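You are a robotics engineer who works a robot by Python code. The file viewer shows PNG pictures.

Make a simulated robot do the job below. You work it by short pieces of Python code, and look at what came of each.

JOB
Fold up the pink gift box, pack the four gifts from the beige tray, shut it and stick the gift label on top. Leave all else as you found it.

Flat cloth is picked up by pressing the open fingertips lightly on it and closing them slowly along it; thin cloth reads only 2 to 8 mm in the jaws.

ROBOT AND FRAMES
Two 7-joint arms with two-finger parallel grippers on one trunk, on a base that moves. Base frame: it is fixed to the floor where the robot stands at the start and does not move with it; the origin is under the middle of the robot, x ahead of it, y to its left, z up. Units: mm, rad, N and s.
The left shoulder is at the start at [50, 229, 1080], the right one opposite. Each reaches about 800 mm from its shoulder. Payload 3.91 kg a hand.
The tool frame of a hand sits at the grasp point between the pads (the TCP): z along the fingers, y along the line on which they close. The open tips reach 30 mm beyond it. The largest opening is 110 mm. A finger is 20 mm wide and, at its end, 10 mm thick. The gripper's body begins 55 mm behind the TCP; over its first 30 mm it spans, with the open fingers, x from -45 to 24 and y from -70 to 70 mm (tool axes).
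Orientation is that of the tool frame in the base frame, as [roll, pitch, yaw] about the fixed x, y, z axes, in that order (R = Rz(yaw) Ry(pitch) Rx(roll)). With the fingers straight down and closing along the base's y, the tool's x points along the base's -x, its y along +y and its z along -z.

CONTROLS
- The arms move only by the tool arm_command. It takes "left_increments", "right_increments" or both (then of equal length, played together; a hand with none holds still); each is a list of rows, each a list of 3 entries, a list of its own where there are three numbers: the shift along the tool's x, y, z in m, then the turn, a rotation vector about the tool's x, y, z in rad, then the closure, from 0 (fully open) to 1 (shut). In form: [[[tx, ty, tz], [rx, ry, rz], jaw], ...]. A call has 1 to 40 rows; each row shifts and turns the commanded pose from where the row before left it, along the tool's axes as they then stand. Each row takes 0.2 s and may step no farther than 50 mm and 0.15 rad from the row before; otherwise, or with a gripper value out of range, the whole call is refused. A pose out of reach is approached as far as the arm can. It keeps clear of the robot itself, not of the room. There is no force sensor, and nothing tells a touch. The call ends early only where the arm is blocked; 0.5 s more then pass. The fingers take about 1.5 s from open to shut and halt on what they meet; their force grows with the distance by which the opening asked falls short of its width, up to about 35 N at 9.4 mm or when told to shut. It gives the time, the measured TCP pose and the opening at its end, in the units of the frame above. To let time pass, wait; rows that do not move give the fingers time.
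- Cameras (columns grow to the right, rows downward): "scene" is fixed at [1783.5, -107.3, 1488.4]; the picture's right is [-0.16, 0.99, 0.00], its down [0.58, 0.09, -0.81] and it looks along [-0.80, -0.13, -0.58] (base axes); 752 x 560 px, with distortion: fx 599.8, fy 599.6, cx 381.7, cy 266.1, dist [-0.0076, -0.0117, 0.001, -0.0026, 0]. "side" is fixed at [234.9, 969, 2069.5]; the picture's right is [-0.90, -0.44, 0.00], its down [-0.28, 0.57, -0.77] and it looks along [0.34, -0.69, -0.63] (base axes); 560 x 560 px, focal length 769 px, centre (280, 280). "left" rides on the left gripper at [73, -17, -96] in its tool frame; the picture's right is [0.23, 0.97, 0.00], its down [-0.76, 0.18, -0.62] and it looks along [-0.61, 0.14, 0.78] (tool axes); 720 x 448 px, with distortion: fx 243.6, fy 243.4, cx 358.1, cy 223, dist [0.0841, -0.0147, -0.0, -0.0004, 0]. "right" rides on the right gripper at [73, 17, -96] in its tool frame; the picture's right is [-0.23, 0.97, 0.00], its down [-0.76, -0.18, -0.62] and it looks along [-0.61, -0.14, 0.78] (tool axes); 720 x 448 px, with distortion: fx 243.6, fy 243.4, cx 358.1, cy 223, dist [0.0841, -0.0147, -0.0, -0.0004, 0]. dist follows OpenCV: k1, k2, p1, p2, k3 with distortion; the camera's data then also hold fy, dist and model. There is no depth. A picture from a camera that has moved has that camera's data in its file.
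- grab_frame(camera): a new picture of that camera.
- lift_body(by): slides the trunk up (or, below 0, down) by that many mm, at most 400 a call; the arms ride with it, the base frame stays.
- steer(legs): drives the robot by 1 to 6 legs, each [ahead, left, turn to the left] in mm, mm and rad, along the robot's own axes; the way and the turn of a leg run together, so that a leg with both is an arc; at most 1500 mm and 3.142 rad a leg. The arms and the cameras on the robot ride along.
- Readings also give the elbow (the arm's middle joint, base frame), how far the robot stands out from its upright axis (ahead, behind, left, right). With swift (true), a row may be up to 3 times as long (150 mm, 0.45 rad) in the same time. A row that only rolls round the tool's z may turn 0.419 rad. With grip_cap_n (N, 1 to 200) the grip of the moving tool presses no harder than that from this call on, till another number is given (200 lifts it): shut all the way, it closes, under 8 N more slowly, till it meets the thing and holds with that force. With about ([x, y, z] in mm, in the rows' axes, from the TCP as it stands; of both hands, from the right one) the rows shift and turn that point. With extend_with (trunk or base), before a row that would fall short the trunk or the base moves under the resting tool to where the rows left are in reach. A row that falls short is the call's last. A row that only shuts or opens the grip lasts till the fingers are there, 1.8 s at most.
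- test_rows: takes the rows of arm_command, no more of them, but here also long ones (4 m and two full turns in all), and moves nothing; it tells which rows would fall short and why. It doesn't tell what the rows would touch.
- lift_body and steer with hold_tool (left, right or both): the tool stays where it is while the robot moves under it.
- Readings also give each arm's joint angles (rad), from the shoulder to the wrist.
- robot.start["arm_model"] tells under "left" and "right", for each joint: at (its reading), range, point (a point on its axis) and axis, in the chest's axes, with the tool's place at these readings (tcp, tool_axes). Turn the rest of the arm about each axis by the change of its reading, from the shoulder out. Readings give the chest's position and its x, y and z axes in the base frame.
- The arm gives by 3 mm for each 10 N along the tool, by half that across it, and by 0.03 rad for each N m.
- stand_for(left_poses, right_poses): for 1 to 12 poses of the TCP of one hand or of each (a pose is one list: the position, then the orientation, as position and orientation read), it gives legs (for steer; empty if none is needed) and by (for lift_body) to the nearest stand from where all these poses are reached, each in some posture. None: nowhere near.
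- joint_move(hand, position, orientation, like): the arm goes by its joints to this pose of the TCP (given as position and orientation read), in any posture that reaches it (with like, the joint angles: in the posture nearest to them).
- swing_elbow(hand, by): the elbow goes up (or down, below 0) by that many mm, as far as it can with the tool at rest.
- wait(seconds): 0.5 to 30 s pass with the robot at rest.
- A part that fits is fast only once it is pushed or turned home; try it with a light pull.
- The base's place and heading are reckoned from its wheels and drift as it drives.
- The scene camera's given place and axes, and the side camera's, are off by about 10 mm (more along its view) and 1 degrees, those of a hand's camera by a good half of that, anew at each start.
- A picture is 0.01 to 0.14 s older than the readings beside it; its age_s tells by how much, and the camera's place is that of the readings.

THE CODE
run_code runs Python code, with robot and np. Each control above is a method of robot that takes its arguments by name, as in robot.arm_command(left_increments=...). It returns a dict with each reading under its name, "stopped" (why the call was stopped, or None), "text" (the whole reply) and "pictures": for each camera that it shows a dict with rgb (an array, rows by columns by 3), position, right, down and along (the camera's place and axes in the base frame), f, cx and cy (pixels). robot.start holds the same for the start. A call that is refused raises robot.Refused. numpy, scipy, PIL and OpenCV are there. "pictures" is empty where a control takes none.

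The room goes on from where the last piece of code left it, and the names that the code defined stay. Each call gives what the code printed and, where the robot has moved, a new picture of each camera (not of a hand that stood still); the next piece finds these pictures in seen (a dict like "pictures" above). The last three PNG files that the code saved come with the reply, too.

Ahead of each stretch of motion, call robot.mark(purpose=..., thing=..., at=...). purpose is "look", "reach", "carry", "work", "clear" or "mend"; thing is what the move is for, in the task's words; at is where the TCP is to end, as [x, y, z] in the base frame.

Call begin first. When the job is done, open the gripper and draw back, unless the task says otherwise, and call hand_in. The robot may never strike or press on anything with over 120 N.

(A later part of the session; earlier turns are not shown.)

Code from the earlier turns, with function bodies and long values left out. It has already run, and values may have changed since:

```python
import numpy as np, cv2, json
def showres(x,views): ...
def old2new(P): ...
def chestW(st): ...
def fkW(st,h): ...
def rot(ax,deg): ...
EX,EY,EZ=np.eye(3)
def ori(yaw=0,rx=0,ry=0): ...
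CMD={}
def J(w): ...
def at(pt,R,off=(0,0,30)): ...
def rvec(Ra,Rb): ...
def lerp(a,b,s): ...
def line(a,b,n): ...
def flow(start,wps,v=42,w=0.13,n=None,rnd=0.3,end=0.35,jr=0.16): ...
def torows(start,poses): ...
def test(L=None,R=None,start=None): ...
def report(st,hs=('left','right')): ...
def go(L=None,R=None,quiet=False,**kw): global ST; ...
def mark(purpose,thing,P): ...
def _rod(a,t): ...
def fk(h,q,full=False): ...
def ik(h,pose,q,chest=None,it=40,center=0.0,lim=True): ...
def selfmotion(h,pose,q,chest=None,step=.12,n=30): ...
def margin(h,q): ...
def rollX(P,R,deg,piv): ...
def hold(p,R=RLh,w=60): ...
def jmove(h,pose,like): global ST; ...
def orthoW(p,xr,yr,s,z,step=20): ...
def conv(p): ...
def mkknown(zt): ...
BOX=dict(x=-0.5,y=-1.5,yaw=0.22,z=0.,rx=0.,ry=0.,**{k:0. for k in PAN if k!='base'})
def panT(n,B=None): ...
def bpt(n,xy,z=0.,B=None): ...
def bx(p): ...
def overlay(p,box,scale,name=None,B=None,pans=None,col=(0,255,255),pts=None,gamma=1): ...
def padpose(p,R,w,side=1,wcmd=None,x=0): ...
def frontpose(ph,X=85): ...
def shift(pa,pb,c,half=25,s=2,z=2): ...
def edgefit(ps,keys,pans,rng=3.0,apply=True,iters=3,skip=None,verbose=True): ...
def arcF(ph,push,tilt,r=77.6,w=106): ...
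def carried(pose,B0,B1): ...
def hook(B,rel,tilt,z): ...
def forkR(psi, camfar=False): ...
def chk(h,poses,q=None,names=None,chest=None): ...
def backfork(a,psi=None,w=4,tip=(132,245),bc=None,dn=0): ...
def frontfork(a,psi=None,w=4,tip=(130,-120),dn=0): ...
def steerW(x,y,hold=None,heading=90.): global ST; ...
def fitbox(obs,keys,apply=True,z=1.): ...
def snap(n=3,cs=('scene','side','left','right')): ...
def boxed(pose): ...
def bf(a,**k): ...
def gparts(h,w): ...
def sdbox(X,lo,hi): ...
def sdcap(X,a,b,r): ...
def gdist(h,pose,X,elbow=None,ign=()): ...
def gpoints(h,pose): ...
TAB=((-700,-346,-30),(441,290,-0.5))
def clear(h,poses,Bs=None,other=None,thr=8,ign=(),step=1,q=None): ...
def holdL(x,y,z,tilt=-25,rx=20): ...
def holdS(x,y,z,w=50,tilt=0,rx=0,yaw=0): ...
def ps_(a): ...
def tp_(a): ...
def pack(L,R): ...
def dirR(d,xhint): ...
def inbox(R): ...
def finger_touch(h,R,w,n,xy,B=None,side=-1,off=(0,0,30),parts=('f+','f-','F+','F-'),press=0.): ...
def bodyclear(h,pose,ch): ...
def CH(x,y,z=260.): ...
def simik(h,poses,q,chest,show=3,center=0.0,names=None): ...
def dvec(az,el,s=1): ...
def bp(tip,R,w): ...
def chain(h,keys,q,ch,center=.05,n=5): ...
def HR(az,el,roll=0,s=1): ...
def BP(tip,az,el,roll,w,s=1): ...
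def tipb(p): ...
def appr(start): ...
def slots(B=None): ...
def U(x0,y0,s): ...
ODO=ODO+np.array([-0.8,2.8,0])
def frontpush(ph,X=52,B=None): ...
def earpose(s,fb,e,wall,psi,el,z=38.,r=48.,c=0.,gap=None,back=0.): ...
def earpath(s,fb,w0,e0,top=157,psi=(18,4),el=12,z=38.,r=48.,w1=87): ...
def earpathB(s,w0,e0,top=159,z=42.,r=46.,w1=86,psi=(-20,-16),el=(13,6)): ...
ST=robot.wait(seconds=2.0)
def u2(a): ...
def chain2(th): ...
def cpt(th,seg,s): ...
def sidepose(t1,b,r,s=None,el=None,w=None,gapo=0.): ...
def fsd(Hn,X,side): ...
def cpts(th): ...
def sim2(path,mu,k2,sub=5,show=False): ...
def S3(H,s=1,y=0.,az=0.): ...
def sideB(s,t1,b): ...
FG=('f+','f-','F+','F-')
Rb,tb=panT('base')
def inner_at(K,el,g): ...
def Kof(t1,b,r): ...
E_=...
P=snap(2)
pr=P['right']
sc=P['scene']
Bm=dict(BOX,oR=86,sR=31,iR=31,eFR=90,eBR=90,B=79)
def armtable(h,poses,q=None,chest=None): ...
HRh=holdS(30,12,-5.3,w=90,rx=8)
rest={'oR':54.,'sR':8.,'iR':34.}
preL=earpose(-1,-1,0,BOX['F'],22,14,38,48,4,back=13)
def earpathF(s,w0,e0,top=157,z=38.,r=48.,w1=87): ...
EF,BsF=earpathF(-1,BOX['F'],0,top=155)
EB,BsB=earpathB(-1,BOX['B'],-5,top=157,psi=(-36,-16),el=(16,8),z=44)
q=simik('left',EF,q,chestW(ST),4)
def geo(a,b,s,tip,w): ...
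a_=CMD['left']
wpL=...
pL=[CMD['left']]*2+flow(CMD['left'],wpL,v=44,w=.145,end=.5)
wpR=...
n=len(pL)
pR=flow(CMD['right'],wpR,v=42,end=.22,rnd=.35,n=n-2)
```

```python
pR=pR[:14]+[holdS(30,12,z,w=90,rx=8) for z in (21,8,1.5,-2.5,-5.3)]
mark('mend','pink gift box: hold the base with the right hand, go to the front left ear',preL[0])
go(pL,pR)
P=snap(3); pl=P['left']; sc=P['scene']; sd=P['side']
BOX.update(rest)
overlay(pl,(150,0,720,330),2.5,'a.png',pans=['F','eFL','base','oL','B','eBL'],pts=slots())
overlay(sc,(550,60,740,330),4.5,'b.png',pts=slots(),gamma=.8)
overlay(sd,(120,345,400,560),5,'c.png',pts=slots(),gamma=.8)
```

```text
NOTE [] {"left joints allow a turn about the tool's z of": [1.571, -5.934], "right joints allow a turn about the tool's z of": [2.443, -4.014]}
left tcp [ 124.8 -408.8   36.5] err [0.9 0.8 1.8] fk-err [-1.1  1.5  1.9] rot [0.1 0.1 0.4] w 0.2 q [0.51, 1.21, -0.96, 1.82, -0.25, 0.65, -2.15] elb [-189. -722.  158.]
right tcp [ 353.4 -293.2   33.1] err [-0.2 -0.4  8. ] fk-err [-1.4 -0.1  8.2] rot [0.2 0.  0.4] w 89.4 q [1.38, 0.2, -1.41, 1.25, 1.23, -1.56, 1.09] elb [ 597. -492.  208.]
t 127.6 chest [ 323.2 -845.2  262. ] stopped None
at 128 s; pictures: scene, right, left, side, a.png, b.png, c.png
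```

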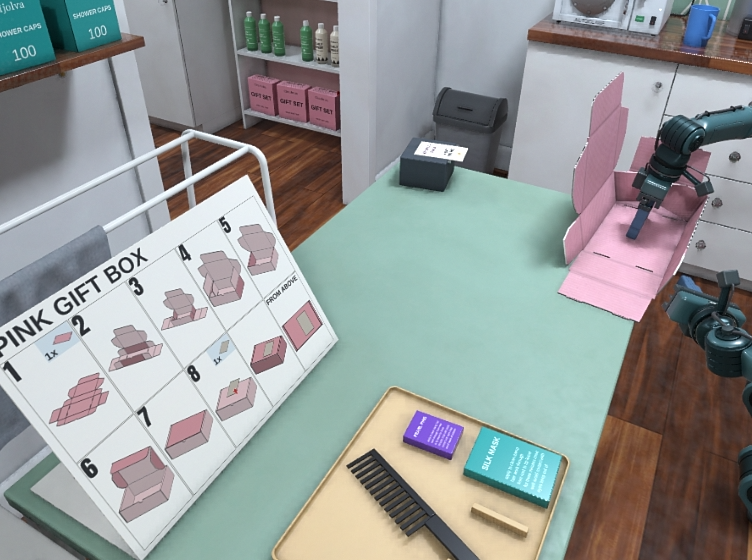

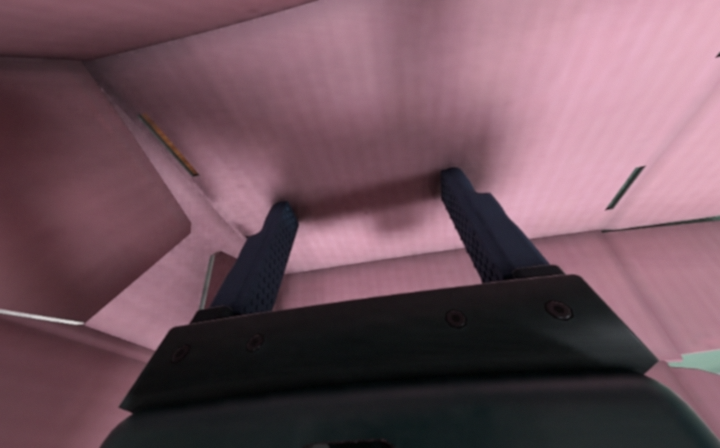

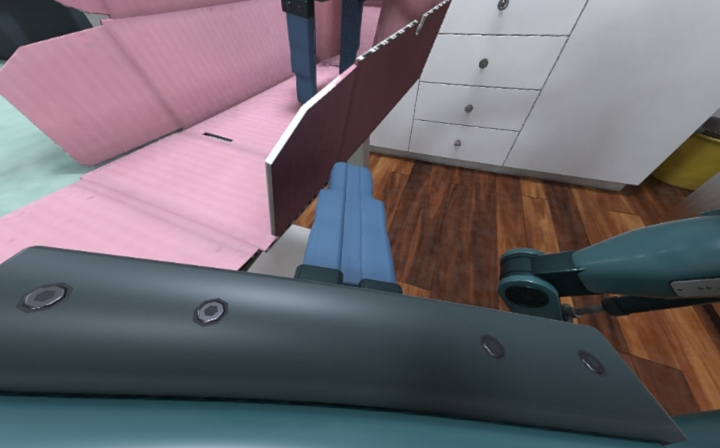

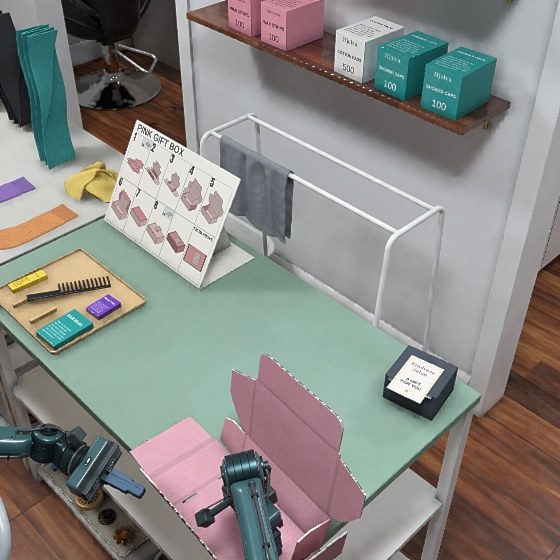

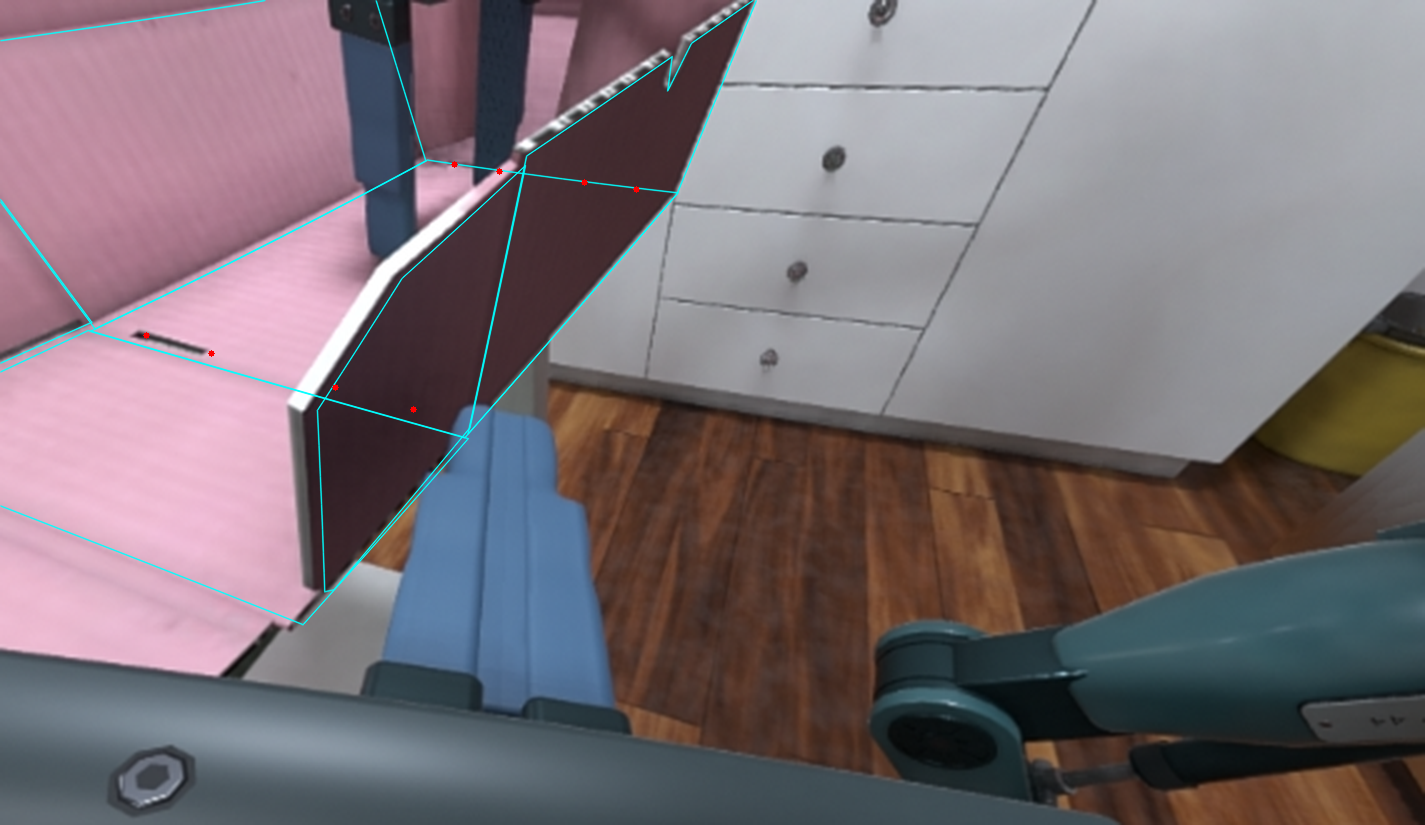

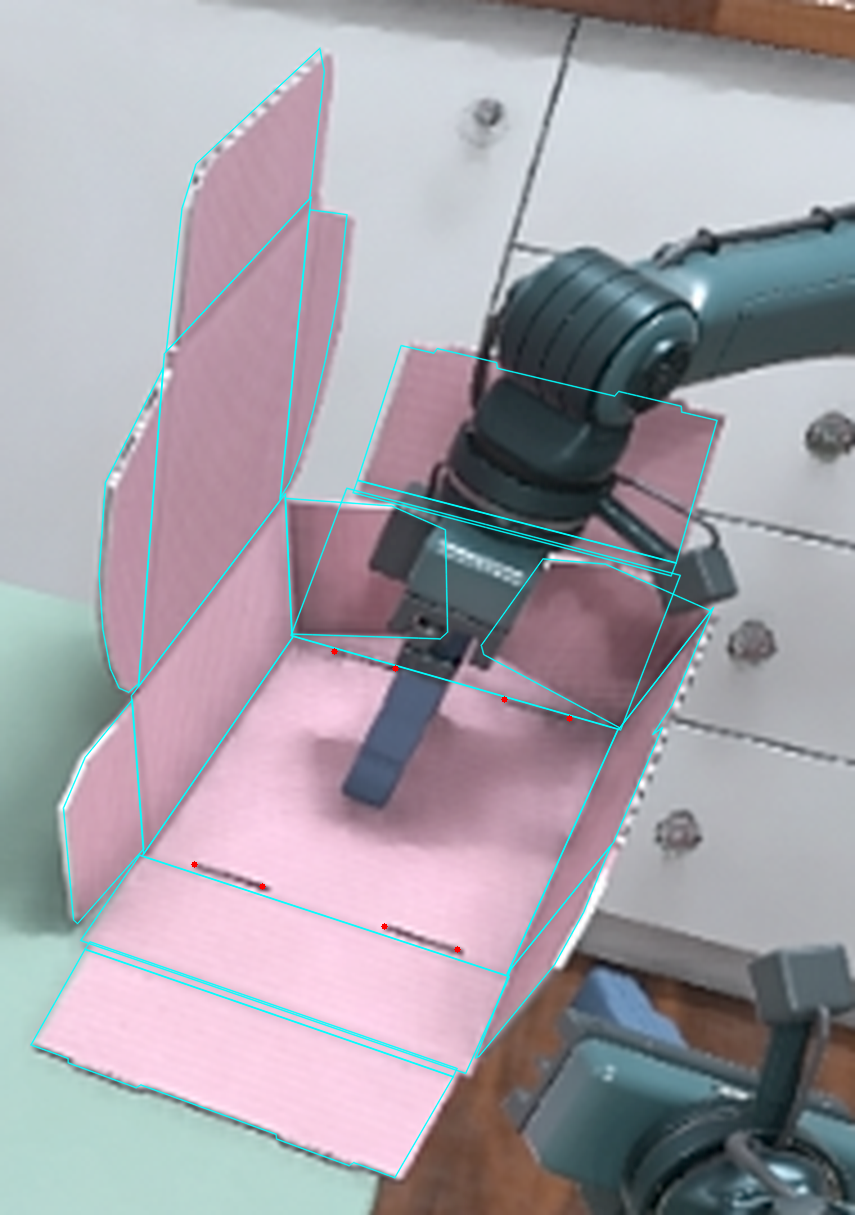

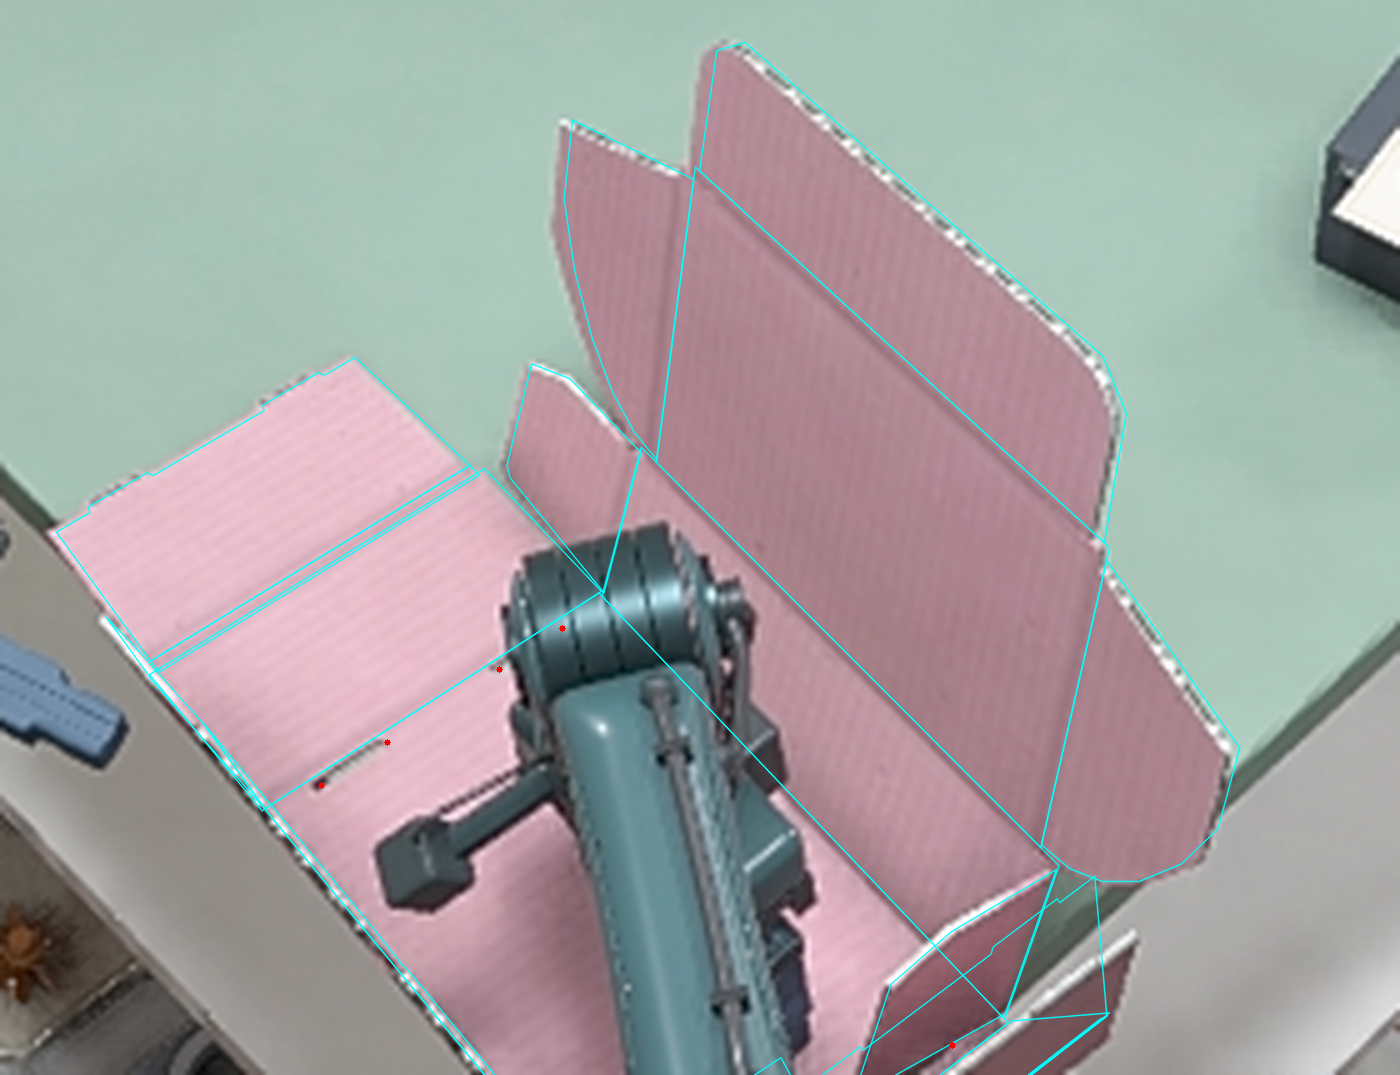

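```python
ud=U(120,345,5); us=U(550,60,4.5)
fitbox([(sd,'iR',(283.9,72.6),ud(1135,935)),(sc,'iR',(283.9,72.6),us(402,348)),(sc,'iR',(283.9,-72.6),us(724,418)),(sc,'oR',(201.4,80.2),us(350,492))],['oR','iR'],z=0)
BOX.update(F=75.5,eFL=1.,x=322.6)
HRc=CMD['right']
EF,BsF=earpathF(-1,BOX['F'],1,top=155)
EB,BsB=earpathB(-1,BOX['B'],-5,top=157,psi=(-34,-16),el=(16,8),z=44)
EB[0][0]=EB[0][0]+inbox(np.eye(3))@[0,3,0]
relF=[earpose(-1,-1,e,wall,4,12,38,48,c) for e,wall,c in((144,86,1),(124,84,4),(103,81,9))]+[earpose(-1,-1,80,77,5,12,39,48,gap=60),BP((156,-58,43),8,13,-10,50,-1)]
tr=flow(relF[-1],[BP((208,45,46),24,16,2,14,-1),BP((208,132,38),38,17,14,0,-1),BP((180,141,34),36,16,15,0,-1)],v=42,end=.8)
relB=[earpose(-1,1,e,wall,psi,8,44,46,c) for e,wall,psi,c in((144,85,-16,1),(124,82,-15,4),(103,79,-13,9))]+[earpose(-1,1,80,76,-10,9,45,46,gap=58),BP((160,56,52),6,11,4,58,-1)]
print([(tipb(p).round().tolist(),round(110*(1-p[2]))) for p in EF+relF+tr+EB+relB])
ig={k:FG for k in('eFL','F','eBL','B')}
q=clear('left',EF,Bs=BsF,other=[HRc],thr=7,ign=ig)
q=clear('left',tr,Bs=[{'eFL':88}]*len(tr),other=[HRc],thr=7,q=q)
q=clear('left',EB,Bs=[dict(b,eFL=88) for b in BsB],other=[HRc],thr=8,ign=ig,q=q)
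clear('left',EB[:3],Bs=[dict(b,eFL=88) for b in BsB],other=[HRc],thr=8,q=q)
clear('right',[HRc],Bs=[{'B':90,'F':90}],thr=12,ign={'base':FG})
t=robot.test_rows(left_increments=torows(CMD['left'],pack(EF[::2]+relF+tr+EB+relB,None)[0]['left'])); print(t['text'])
print(armtable('left',EF+relF+tr+EB+relB))
```

```text
{'oR': 45.3, 'iR': 34.4} res [0.3, -0.4, 1.1, -0.5, -1.2, 0.4, -0.6, 0.7]
[([-163.0, -103.0, 33.0], 8), ([-161.0, -98.0, 34.0], 19), ([-156.0, -91.0, 36.0], 33), ([-148.0, -84.0, 38.0], 41), ([-139.0, -78.0, 39.0], 47), ([-128.0, -74.0, 39.0], 51), ([-117.0, -64.0, 40.0], 55), ([-106.0, -61.0, 40.0], 49), ([-95.0, -61.0, 39.0], 42), ([-86.0, -63.0, 39.0], 34), ([-79.0, -67.0, 39.0], 26), ([-76.0, -70.0, 39.0], 20), ([-81.0, -68.0, 39.0], 30), ([-93.0, -65.0, 40.0], 44), ([-110.0, -66.0, 40.0], 55), ([-128.0, -80.0, 40.0], 58), ([-156.0, -58.0, 43.0], 50), ([-164.0, -41.0, 44.0], 44), ([-180.0, -10.0, 45.0], 33), ([-195.0, 20.0, 45.0], 23), ([-206.0, 50.0, 45.0], 14), ([-208.0, 78.0, 43.0], 9), ([-208.0, 106.0, 41.0], 4), ([-206.0, 131.0, 38.0], 0), ([-180.0, 141.0, 34.0], 0), ([-169.0, 131.0, 32.0], 0), ([-174.0, 113.0, 36.0], 2), ([-173.0, 91.0, 42.0], 10), ([-163.0, 76.0, 46.0], 12), ([-157.0, 74.0, 46.0], 28), ([-147.0, 72.0, 46.0], 39), ([-135.0, 71.0, 46.0], 45), ([-124.0, 69.0, 46.0], 43), ([-112.0, 64.0, 46.0], 48), ([-102.0, 66.0, 45.0], 44), ([-93.0, 69.0, 45.0], 39), ([-86.0, 74.0, 44.0], 34), ([-82.0, 77.0, 44.0], 29), ([-89.0, 73.0, 45.0], 38), ([-102.0, 70.0, 46.0], 47), ([-118.0, 70.0, 47.0], 54), ([-137.0, 83.0, 45.0], 56), ([-160.0, 56.0, 52.0], 58)]
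left clearance: ok | q [0.93, 0.86, -1.2, 1.51, -0.54, 0.94, -1.67] [-128. -617.  138.]
left clearance: 5: eBL/f+:4 | q [1.14, 0.58, -1.23, 0.8, -0.53, 0.82, -1.3] [ -61. -548.  156.]
left clearance: 12: dL/cam:5 | q [1.09, 0.5, -1.18, 0.86, -0.49, 1.05, -1.61] [ -39. -543.  139.]
left clearance: 0: eBL/F+:-2; 1: eBL/F+:-1; 2: eBL/F+:-4 | q [1.21, 0.73, -1.36, 1.05, -0.62, 0.84, -1.18] [ -98. -565.  181.]
right clearance: 0: table:-5 | q [1.37, 0.21, -1.42, 1.24, 1.23, -1.55, 1.09] [ 596. -493.  204.]
left hand would fall short: row 37 (row 37: the arm is stretched; short by 3.0 mm and 0.017 rad; another posture of the arm reaches the last pose; with extend_with the robot looks for a place from which the rows are in reach)
[78, 71, 63, 56, 51, 47, 44, 44, 43, 44, 44, 45, 44, 44, 44, 47, 53, 53, 57, 61, 64, 63, 62, 61, 54, 82, 86, 88, 84, 73, 64, 56, 50, 45, 39, 39, 38, 38, 40, 43, 45, 47, 53]
at 128 s; pictures: scene, side
```

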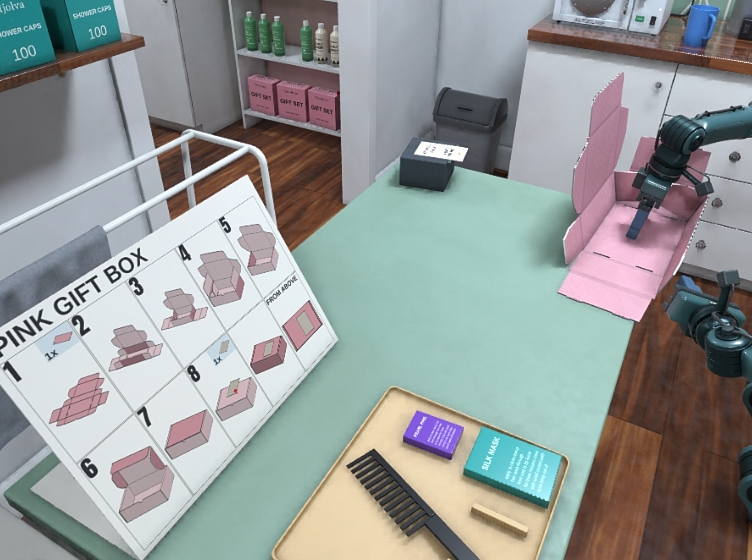

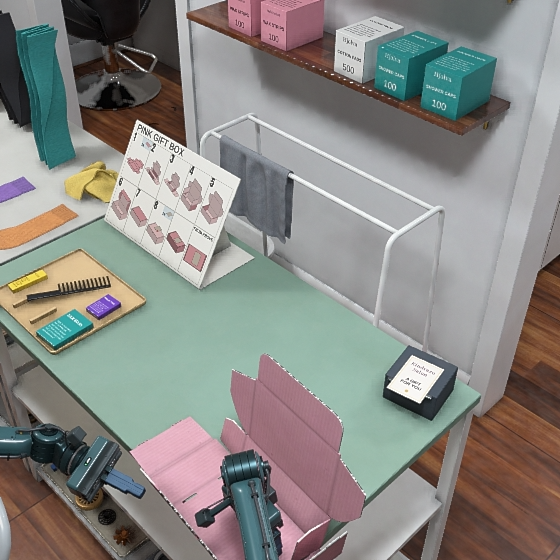

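```python
EB,BsB=earpathB(-1,BOX['B'],-5,top=157,psi=(-34,-20),el=(14,8),z=44)
EB[0][0]=EB[0][0]+inbox(np.eye(3))@[0,4,0]
a_=relF[-1]
tr=flow(a_,[geo(a_,EB[0],.55,(-214,45,48),14),geo(a_,EB[0],1,(-214,128,38),0),geo(a_,EB[0],1,(-188,141,34),0)],v=42,end=.8)
relB=[earpose(-1,1,e,wall,psi,8,44,46,c) for e,wall,psi,c in((144,85,-20,1),(124,82,-20,4),(103,79,-19,9))]+[earpose(-1,1,80,77,-18,9,46,46,gap=58),BP((160,52,56),13,11,4,62,-1)]
q=clear('left',tr,Bs=[{'eFL':88}]*len(tr),other=[HRc],thr=7,q=[0.9,0.86,-1.2,1.51,-0.54,0.94,-1.67])
q=clear('left',EB,Bs=[dict(b,eFL=88) for b in BsB],other=[HRc],thr=8,q=q)
t=robot.test_rows(left_increments=torows(CMD['left'],pack(EF[::2]+relF+tr+EB+relB,None)[0]['left'])); print(t['text'])
simik('left',tr+EB+relB,[0.9,0.86,-1.2,1.51,-0.54,0.94,-1.67],chestW(ST),2)
```

```text
left clearance: ok | q [1.24, 0.49, -1.28, 0.55, -0.62, 1.05, -1.3] [ -34. -525.  176.]
left clearance: 0: eBL/F+:-2; 1: eBL/F+:-1; 2: eBL/F+:-4; 3: eBL/F+:-2; 4: eBL/f+:-0; 5: eBL/f+:0; 6: eBL/f+:1; 7: eBL/f+:1; 8: B/f-:3 eBL/f+:1; 9: B/f-:1 eBL/f+:1; 10: B/f-:-0 eBL/f-:-0; 11: B/F-:-0 eBL/F-:-0; 12: B/F-:-0 eBL/F-:-0 | q [1.05, 0.55, -1.15, 0.97, -0.53, 0.93, -1.56] [ -52. -554.  132.]
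every row is in reach
  0 [0.94, 0.94, -1.13, 1.35, -0.51, 1.09, -1.76] e 0 m 0.92 elb [-145. -630.  152.] body 347
  2 [1.06, 0.84, -1.17, 1.09, -0.54, 1.1, -1.57] e 0 m 0.91 elb [-124. -599.  161.] body 414
  4 [1.17, 0.68, -1.24, 0.81, -0.59, 1.07, -1.38] e 0 m 0.77 elb [ -85. -559.  171.] body 465
  6 [1.24, 0.49, -1.28, 0.55, -0.62, 1.05, -1.3] e 0 m 0.52 elb [ -34. -525.  176.] body 491
  8 [1.19, 0.64, -1.3, 0.9, -0.64, 0.89, -1.21] e 0 m 0.86 elb [ -76. -551.  172.] body 460
  10 [1.14, 0.76, -1.27, 1.11, -0.61, 0.85, -1.23] e 0 m 1.07 elb [-104. -576.  167.] body 428
  12 [1.09, 0.69, -1.2, 1.02, -0.55, 0.97, -1.4] e 0 m 0.99 elb [ -89. -569.  153.] body 428
  14 [1.07, 0.63, -1.17, 0.97, -0.53, 1.01, -1.5] e 0 m 0.94 elb [ -73. -562.  143.] body 427
  16 [1.02, 0.62, -1.14, 1.04, -0.52, 0.94, -1.56] e 0 m 1.0 elb [ -71. -566.  133.] body 418
  18 [1.04, 0.57, -1.15, 1.0, -0.53, 0.93, -1.56] e 0 m 0.96 elb [ -57. -557.  132.] body 423
  20 [1.04, 0.58, -1.15, 1.0, -0.53, 0.94, -1.54] e 0 m 0.96 elb [ -59. -557.  134.] body 423
  22 [1.09, 0.59, -1.18, 0.89, -0.52, 1.07, -1.46] e 0 m 0.86 elb [ -62. -553.  145.] body 433
  24 [1.1, 0.65, -1.15, 0.87, -0.51, 1.23, -1.6] e 0 m 0.78 elb [ -78. -561.  151.] body 429
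at 128 s; pictures: scene, side
```

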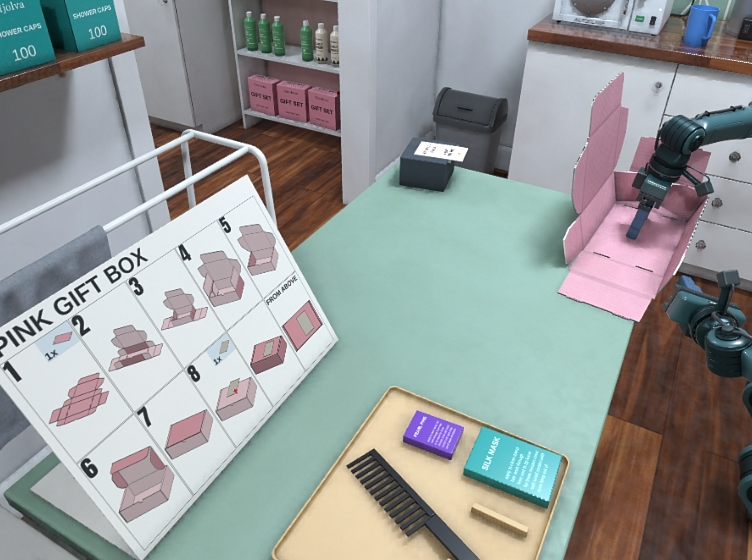

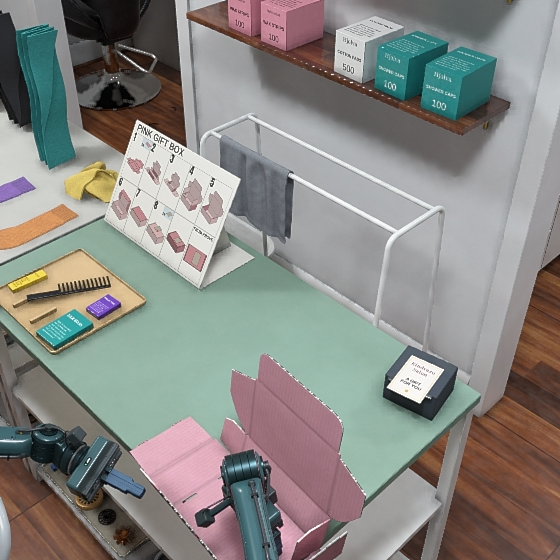

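```python
far=[EB[0][0],rot(EZ,6)@EB[0][1],1.]
tr=flow(a_,[geo(a_,far,.55,(-213,45,48),14),geo(a_,far,1,(-212,128,38),0),geo(a_,far,.95,(-188,143,34),0)],v=42,end=.8)
clear('left',tr,Bs=[{'eFL':88}]*len(tr),other=[HRc],thr=6,q=[0.9,0.86,-1.2,1.51,-0.54,0.94,-1.67])
mark('work','pink gift box: fold the front left ear in',EF[-1][0])
go(EF,None)
ST=robot.wait(seconds=2.0)
t=robot.test_rows(left_increments=torows(CMD['left'],pack(relF+tr+EB,None)[0]['left'])); print(t['text'])
mark('work','pink gift box: fold the back left ear in',EB[-1][0])
if 'every row is in reach' in t['text']:
    go(relF+tr+EB,None)
    Pd=snap(1,('left',))
    ST=robot.wait(seconds=2.0)
    go(relB,None)
else: go(relF,None)
P=snap(3); pl=P['left']; sc=P['scene']; sd=P['side']
BOX.update(eFL=87.,eBL=87.,F=77.,B=77.)
overlay(pl,(130,0,640,300),2.7,'a.png',pans=['F','eFL','base','B','eBL'],pts=slots())
overlay(sc,(550,60,740,330),4.5,'b.png',pts=slots(),gamma=.8)
overlay(sd,(120,345,400,560),5,'c.png',pts=slots(),gamma=.8)
```

```text
left clearance: ok | q [1.21, 0.56, -1.29, 0.73, -0.62, 0.89, -1.25] [ -55. -538.  171.]
NOTE [] {"left joints allow a turn about the tool's z of": [1.571, -5.411]}
left tcp [ 210.8 -361.7   46.6] err [-1.4  1.2  1.3] fk-err [-2.2  0.9  1.5] rot [ 0.3 -0.   0.2] w 20.7 q [0.93, 0.86, -1.2, 1.51, -0.53, 0.94, -1.68] elb [-127. -616.  139.]
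t 131.0 chest [ 323.2 -845.   262.5] stopped None
every row is in reach
NOTE [] {"left joints allow a turn about the tool's z of": [1.571, -5.061]}
left tcp [ 214.7 -220.7   50.3] err [-1.7  1.2  0.6] fk-err [-2.8  1.6 -0.3] rot [0.2 0.3 0.3] w 29.8 q [1.05, 0.56, -1.16, 0.97, -0.52, 0.93, -1.57] elb [ -51. -552.  134.]
t 138.7 chest [ 324.4 -845.7  260.9] stopped None
NOTE [] {"left joints allow a turn about the tool's z of": [1.571, -5.061]}
left tcp [ 137.6 -238.6   62.7] err [-0.3  0.4  0.3] fk-err [-0.   0.5  0.7] rot [-0.2  0.  -0.3] w 62.2 q [1.1, 0.64, -1.15, 0.86, -0.52, 1.24, -1.59] elb [ -73. -561.  150.]
t 142.4 chest [ 324.5 -845.8  260.9] stopped None
at 142 s; pictures: scene, left, side, a.png, b.png, c.png
```

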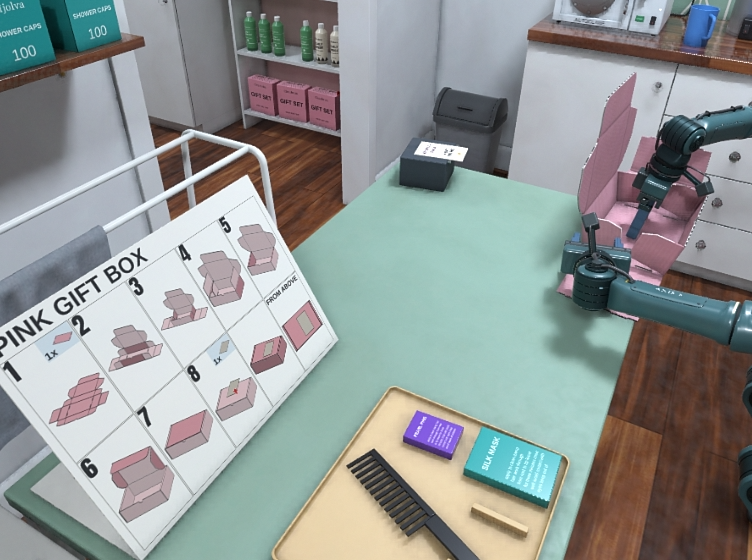

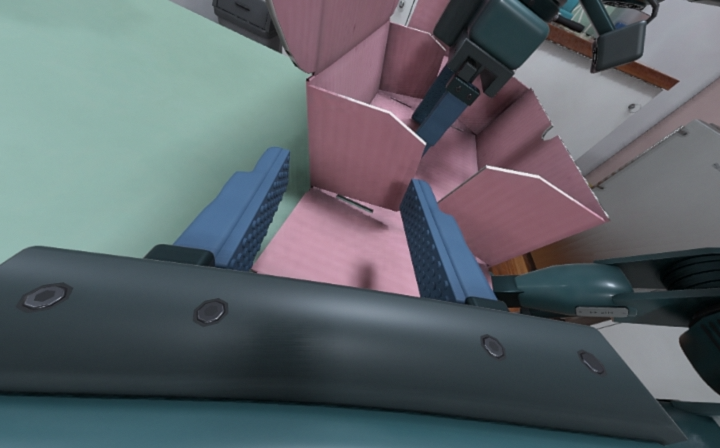

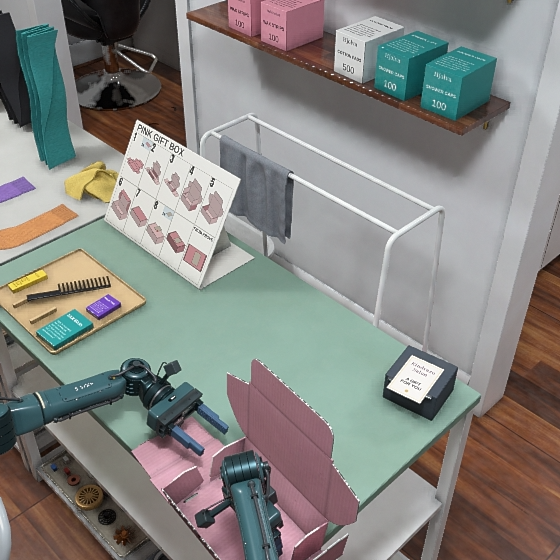

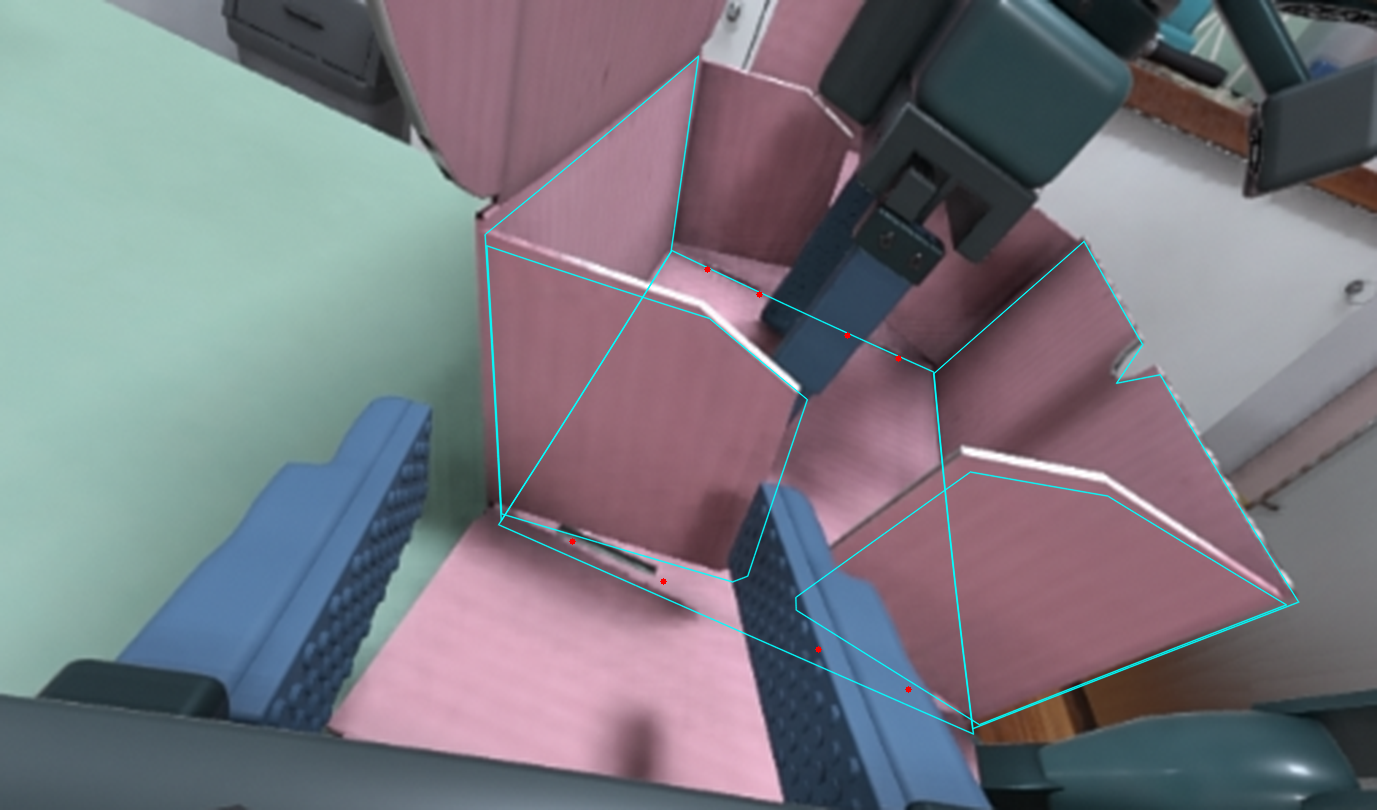

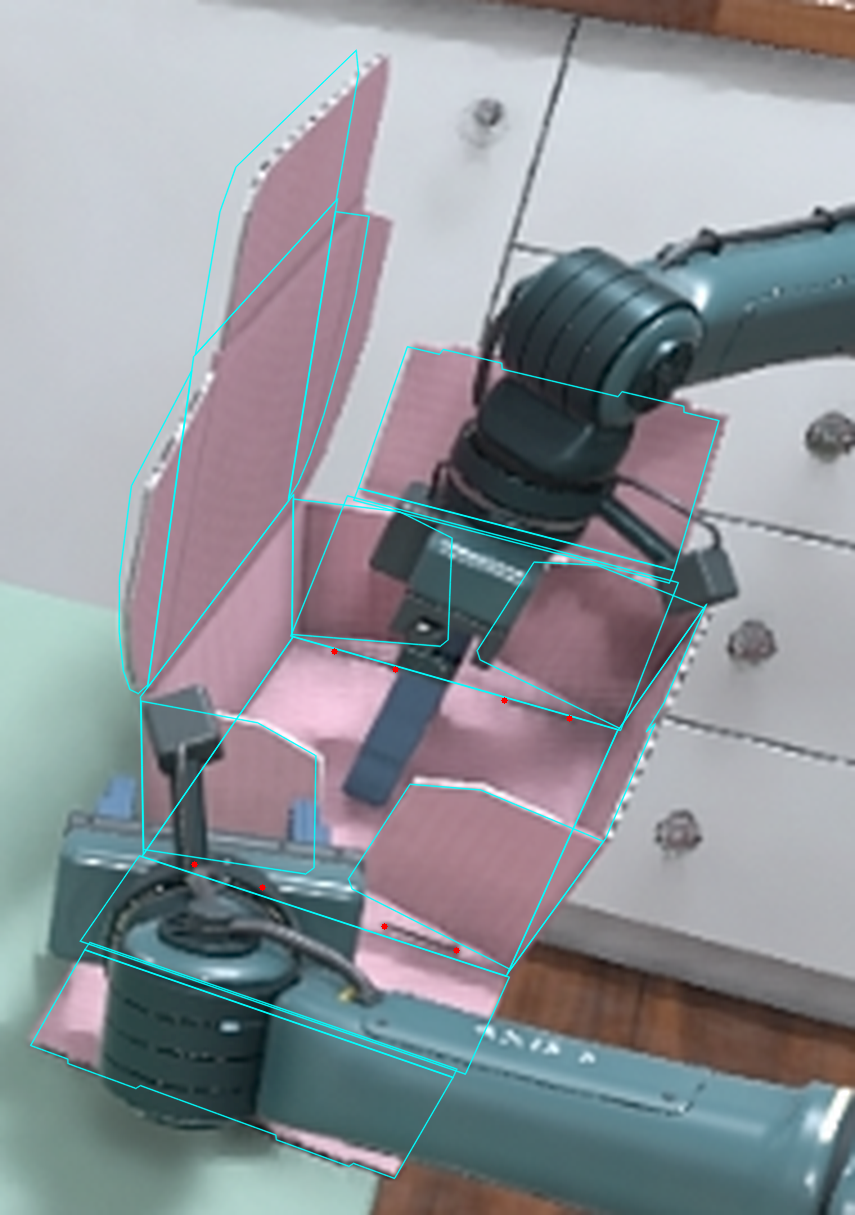

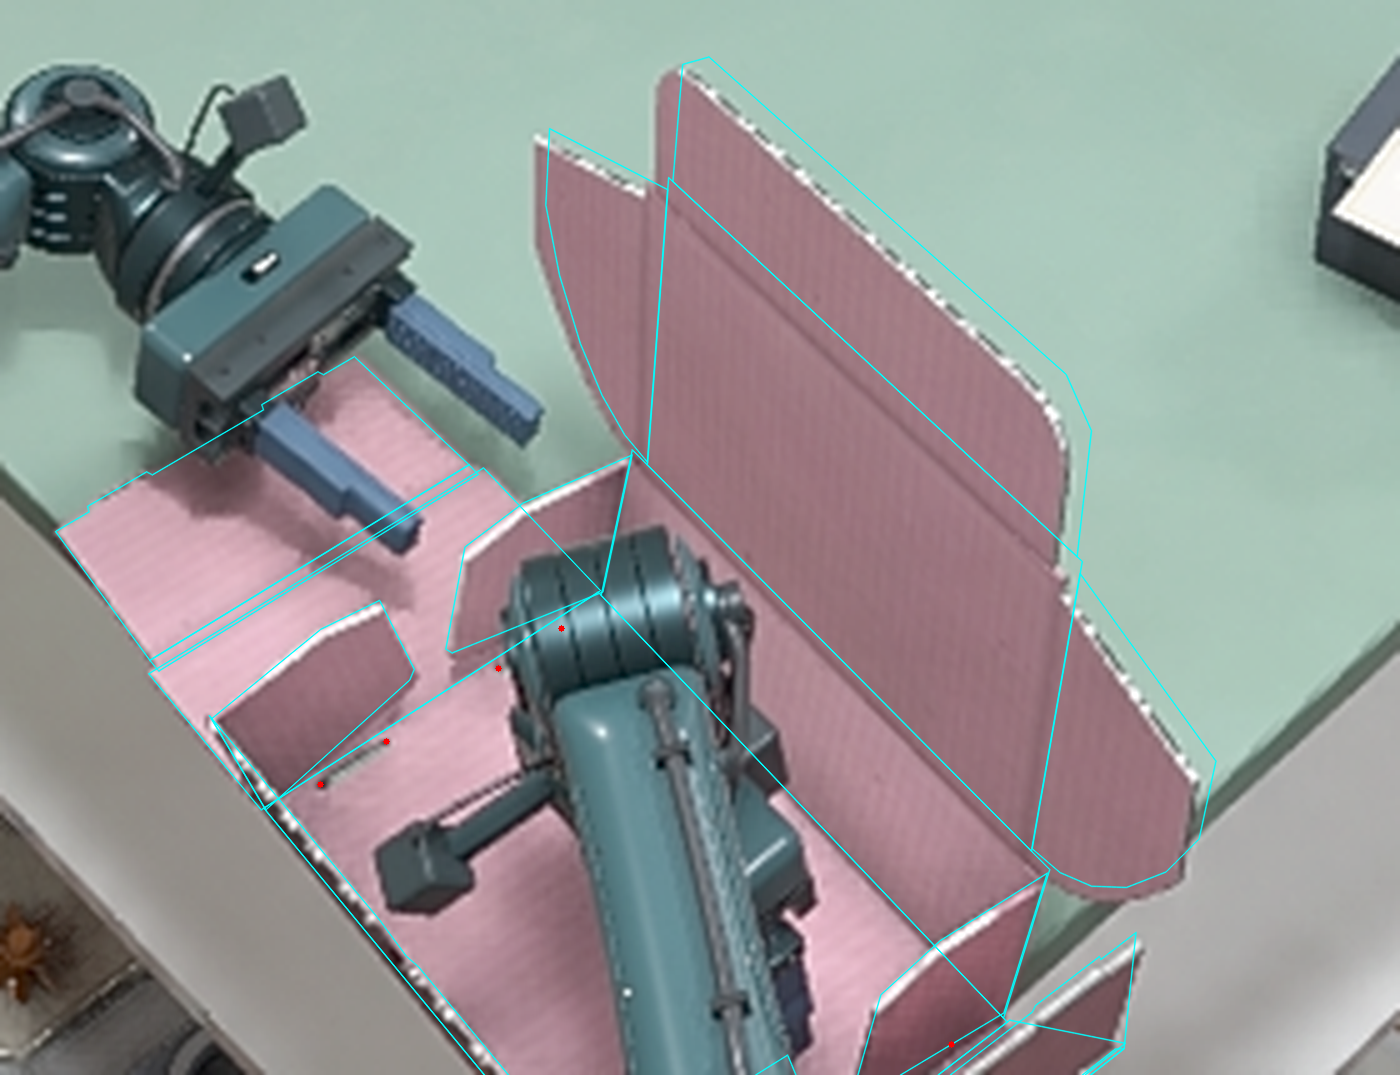

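```python
ul=U(130,0,2.7); ud=U(120,345,5); us=U(550,60,4.5)
oL=[(pl,'base',(-116.6,57),ul(560,528)),(pl,'base',(-116.6,26.5),ul(656,569)),(pl,'eBL',(-170,151),ul(703,304)),(pl,'eBL',(-194.5,138.9),ul(798,388)),(pl,'eFL',(-170,-151),ul(1104,477)),(pl,'eFL',(-194.5,-138.9),ul(962,451)),(pl,'oL',(-201.4,80.2),ul(332,728)),(pl,'F',(120,-156.6),ul(1086,240)),(pl,'B',(-120,157),ul(484,222))]
oS=[(sd,'eBL',(-170,151),ud(524,508)),(sd,'eBL',(-194.5,138.9),ud(466,550)),(sd,'eFL',(-194.5,-138.9),ud(381,605)),(sc,'eFL',(-170,-151),us(487,787)),(sc,'eFL',(-194.5,-138.9),us(412,781)),(sc,'eBL',(-194.5,138.9),us(324,758))]
fitbox(oS,['F','B','eFL','eBL'],z=0)
fitbox(oL,['x','y','z'],apply=False,z=0); fitbox(oL,['x','y','F','B','eFL','eBL'],apply=False,z=0)
fitbox([(sc,'dR',(180.5,279.9),us(392,219)),(sc,'dL',(-180.5,279.9),us(147,486)),(sc,'tuck',(92,382),us(384,57)),(sd,'dL',(-180.5,279.9),ud(536,138)),(sd,'dR',(180.5,279.9),ud(1197,783))],['lid'],z=0)
Rb,tb=panT('base')
for n,xy in(('eFL',(-170,-151)),('eBL',(-170,151))):
    for a in (None,84,91): print(n,a,(Rb.T@(bpt(n,xy,0,dict(BOX,**({'F':a,'B':a} if a else {})))-tb)).round(1))
```

```text
{'F': 76.2, 'B': 77.9, 'eFL': 89.0, 'eBL': 88.5} res [-0.4, -0.1, -0.2, 0.7, -0.0, -0.1, -0.6, 0.1, 0.5, -0.2, -1.1, -0.4]
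{'x': 324.2, 'y': -294.9, 'z': 0.9} res [1.1, 1.9, -1.0, 1.5, 0.1, 0.5, 0.5, -0.5, -1.3, -0.1, 1.0, -0.5, 1.8, 0.4, -2.2, -1.6, -2.2, -0.8]
{'x': 325.6, 'y': -293.9, 'F': 74.9, 'B': 79.0, 'eFL': 88.1, 'eBL': 90.9} res [0.1, 1.3, -2.3, 0.8, 0.6, 1.5, -0.3, -0.5, -1.1, 0.6, 2.1, -0.3, 1.3, -1.3, -3.1, -0.4, -0.9, 0.4]
{'lid': 10.1} res [-1.6, -0.2, 0.7, 0.7, 0.4, -0.8, -0.7, -0.4, 0.3, -2.1]
eFL None [-120.4  -47.2   82. ]
eFL 84 [-120.4  -36.3   76.9]
eFL 91 [-120.4  -27.3   71.1]
eBL None [-120.8   44.7   81. ]
eBL 84 [-120.8   36.3   76.9]
eBL 91 [-120.8   27.3   71.1]
at 142 s; pictures: none, as the robot has not moved
```

```python
ODO=ODO+np.array([1.0,1.8,0]); BOX.update(x=323.6,y=-296.5)
def stand(z,w,x=106): return BP((x,0,z),2,9,0,w,-1)
pL=flow(CMD['left'],[BP((150,15,98),5,10,1,76,-1),stand(101,80,112)],v=36,end=.7)+[stand(95,80),stand(89.5,80),stand(86,72),stand(83,62),stand(80,53),stand(77.3,45),stand(75.3,41.5)]
print(len(pL),[(tipb(p).round().tolist(),round(110*(1-p[2]))) for p in pL])
nb=len(pL)-5
clear('left',pL,Bs=[{}]*nb+[{'F':a,'B':a} for a in(80,84,88,91,91)],other=[HRc],thr=6)
clear('right',[HRc],Bs=[{'B':91,'F':91}],thr=12,ign={'base':FG})
t=robot.test_rows(left_increments=torows(CMD['left'],pack(pL,None)[0]['left'])); print(t['text'])
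assert 'every row is in reach' in t['text']
mark('work','pink gift box: press the left ears down to hold both walls upright',pL[-1][0])
go(pL,None)
P=snap(2); pl=P['left']; sc=P['scene']; sd=P['side']
BOX.update(F=90.5,B=90.5)
overlay(pl,(130,0,640,300),2.7,'a.png',pans=['F','eFL','base','B','eBL','eFR','eBR'])
overlay(sc,(550,60,740,330),4.5,'b.png',gamma=.8)
overlay(sd,(120,345,400,560),5,'c.png',gamma=.8)
```

```text
11 [([-158.0, 40.0, 69.0], 66), ([-151.0, 21.0, 91.0], 74), ([-131.0, 7.0, 100.0], 78), ([-112.0, 0.0, 101.0], 80), ([-106.0, 0.0, 95.0], 80), ([-106.0, 0.0, 90.0], 80), ([-106.0, 0.0, 86.0], 72), ([-106.0, 0.0, 83.0], 62), ([-106.0, 0.0, 80.0], 53), ([-106.0, 0.0, 77.0], 45), ([-106.0, 0.0, 75.0], 41)]
left clearance: 4: eFL/f+:4 eBL/f-:5; 5: eFL/f+:-1 eBL/f-:-1; 6: eFL/f+:-2 eBL/f-:-3; 7: eFL/f+:-3 eBL/f-:-3; 8: eFL/f+:-2 eBL/f-:-3; 9: eFL/f+:-3 eBL/f-:-3; 10: eFL/f+:-4 eBL/f-:-5 | q [1.08, 0.66, -1.15, 1.07, -0.52, 1.26, -1.62] [ -81. -567.  147.]
right clearance: 0: table:-5 | q [1.37, 0.2, -1.41, 1.24, 1.23, -1.55, 1.09] [ 596. -494.  204.]
every row is in reach
NOTE [] {"left joints allow a turn about the tool's z of": [1.571, -5.236]}
left tcp [ 187.2 -285.7   87.6] err [-1.1  1.6  6.9] fk-err [1.  0.8 6.1] rot [ 0.1 -0.8  0.2] w 41.2 q [1.08, 0.67, -1.16, 1.07, -0.5, 1.26, -1.63] elb [ -81. -564.  150.]
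t 144.8 chest [ 325.6 -845.8  262.1] stopped None
at 145 s; pictures: scene, left, side, a.png, b.png, c.png
```

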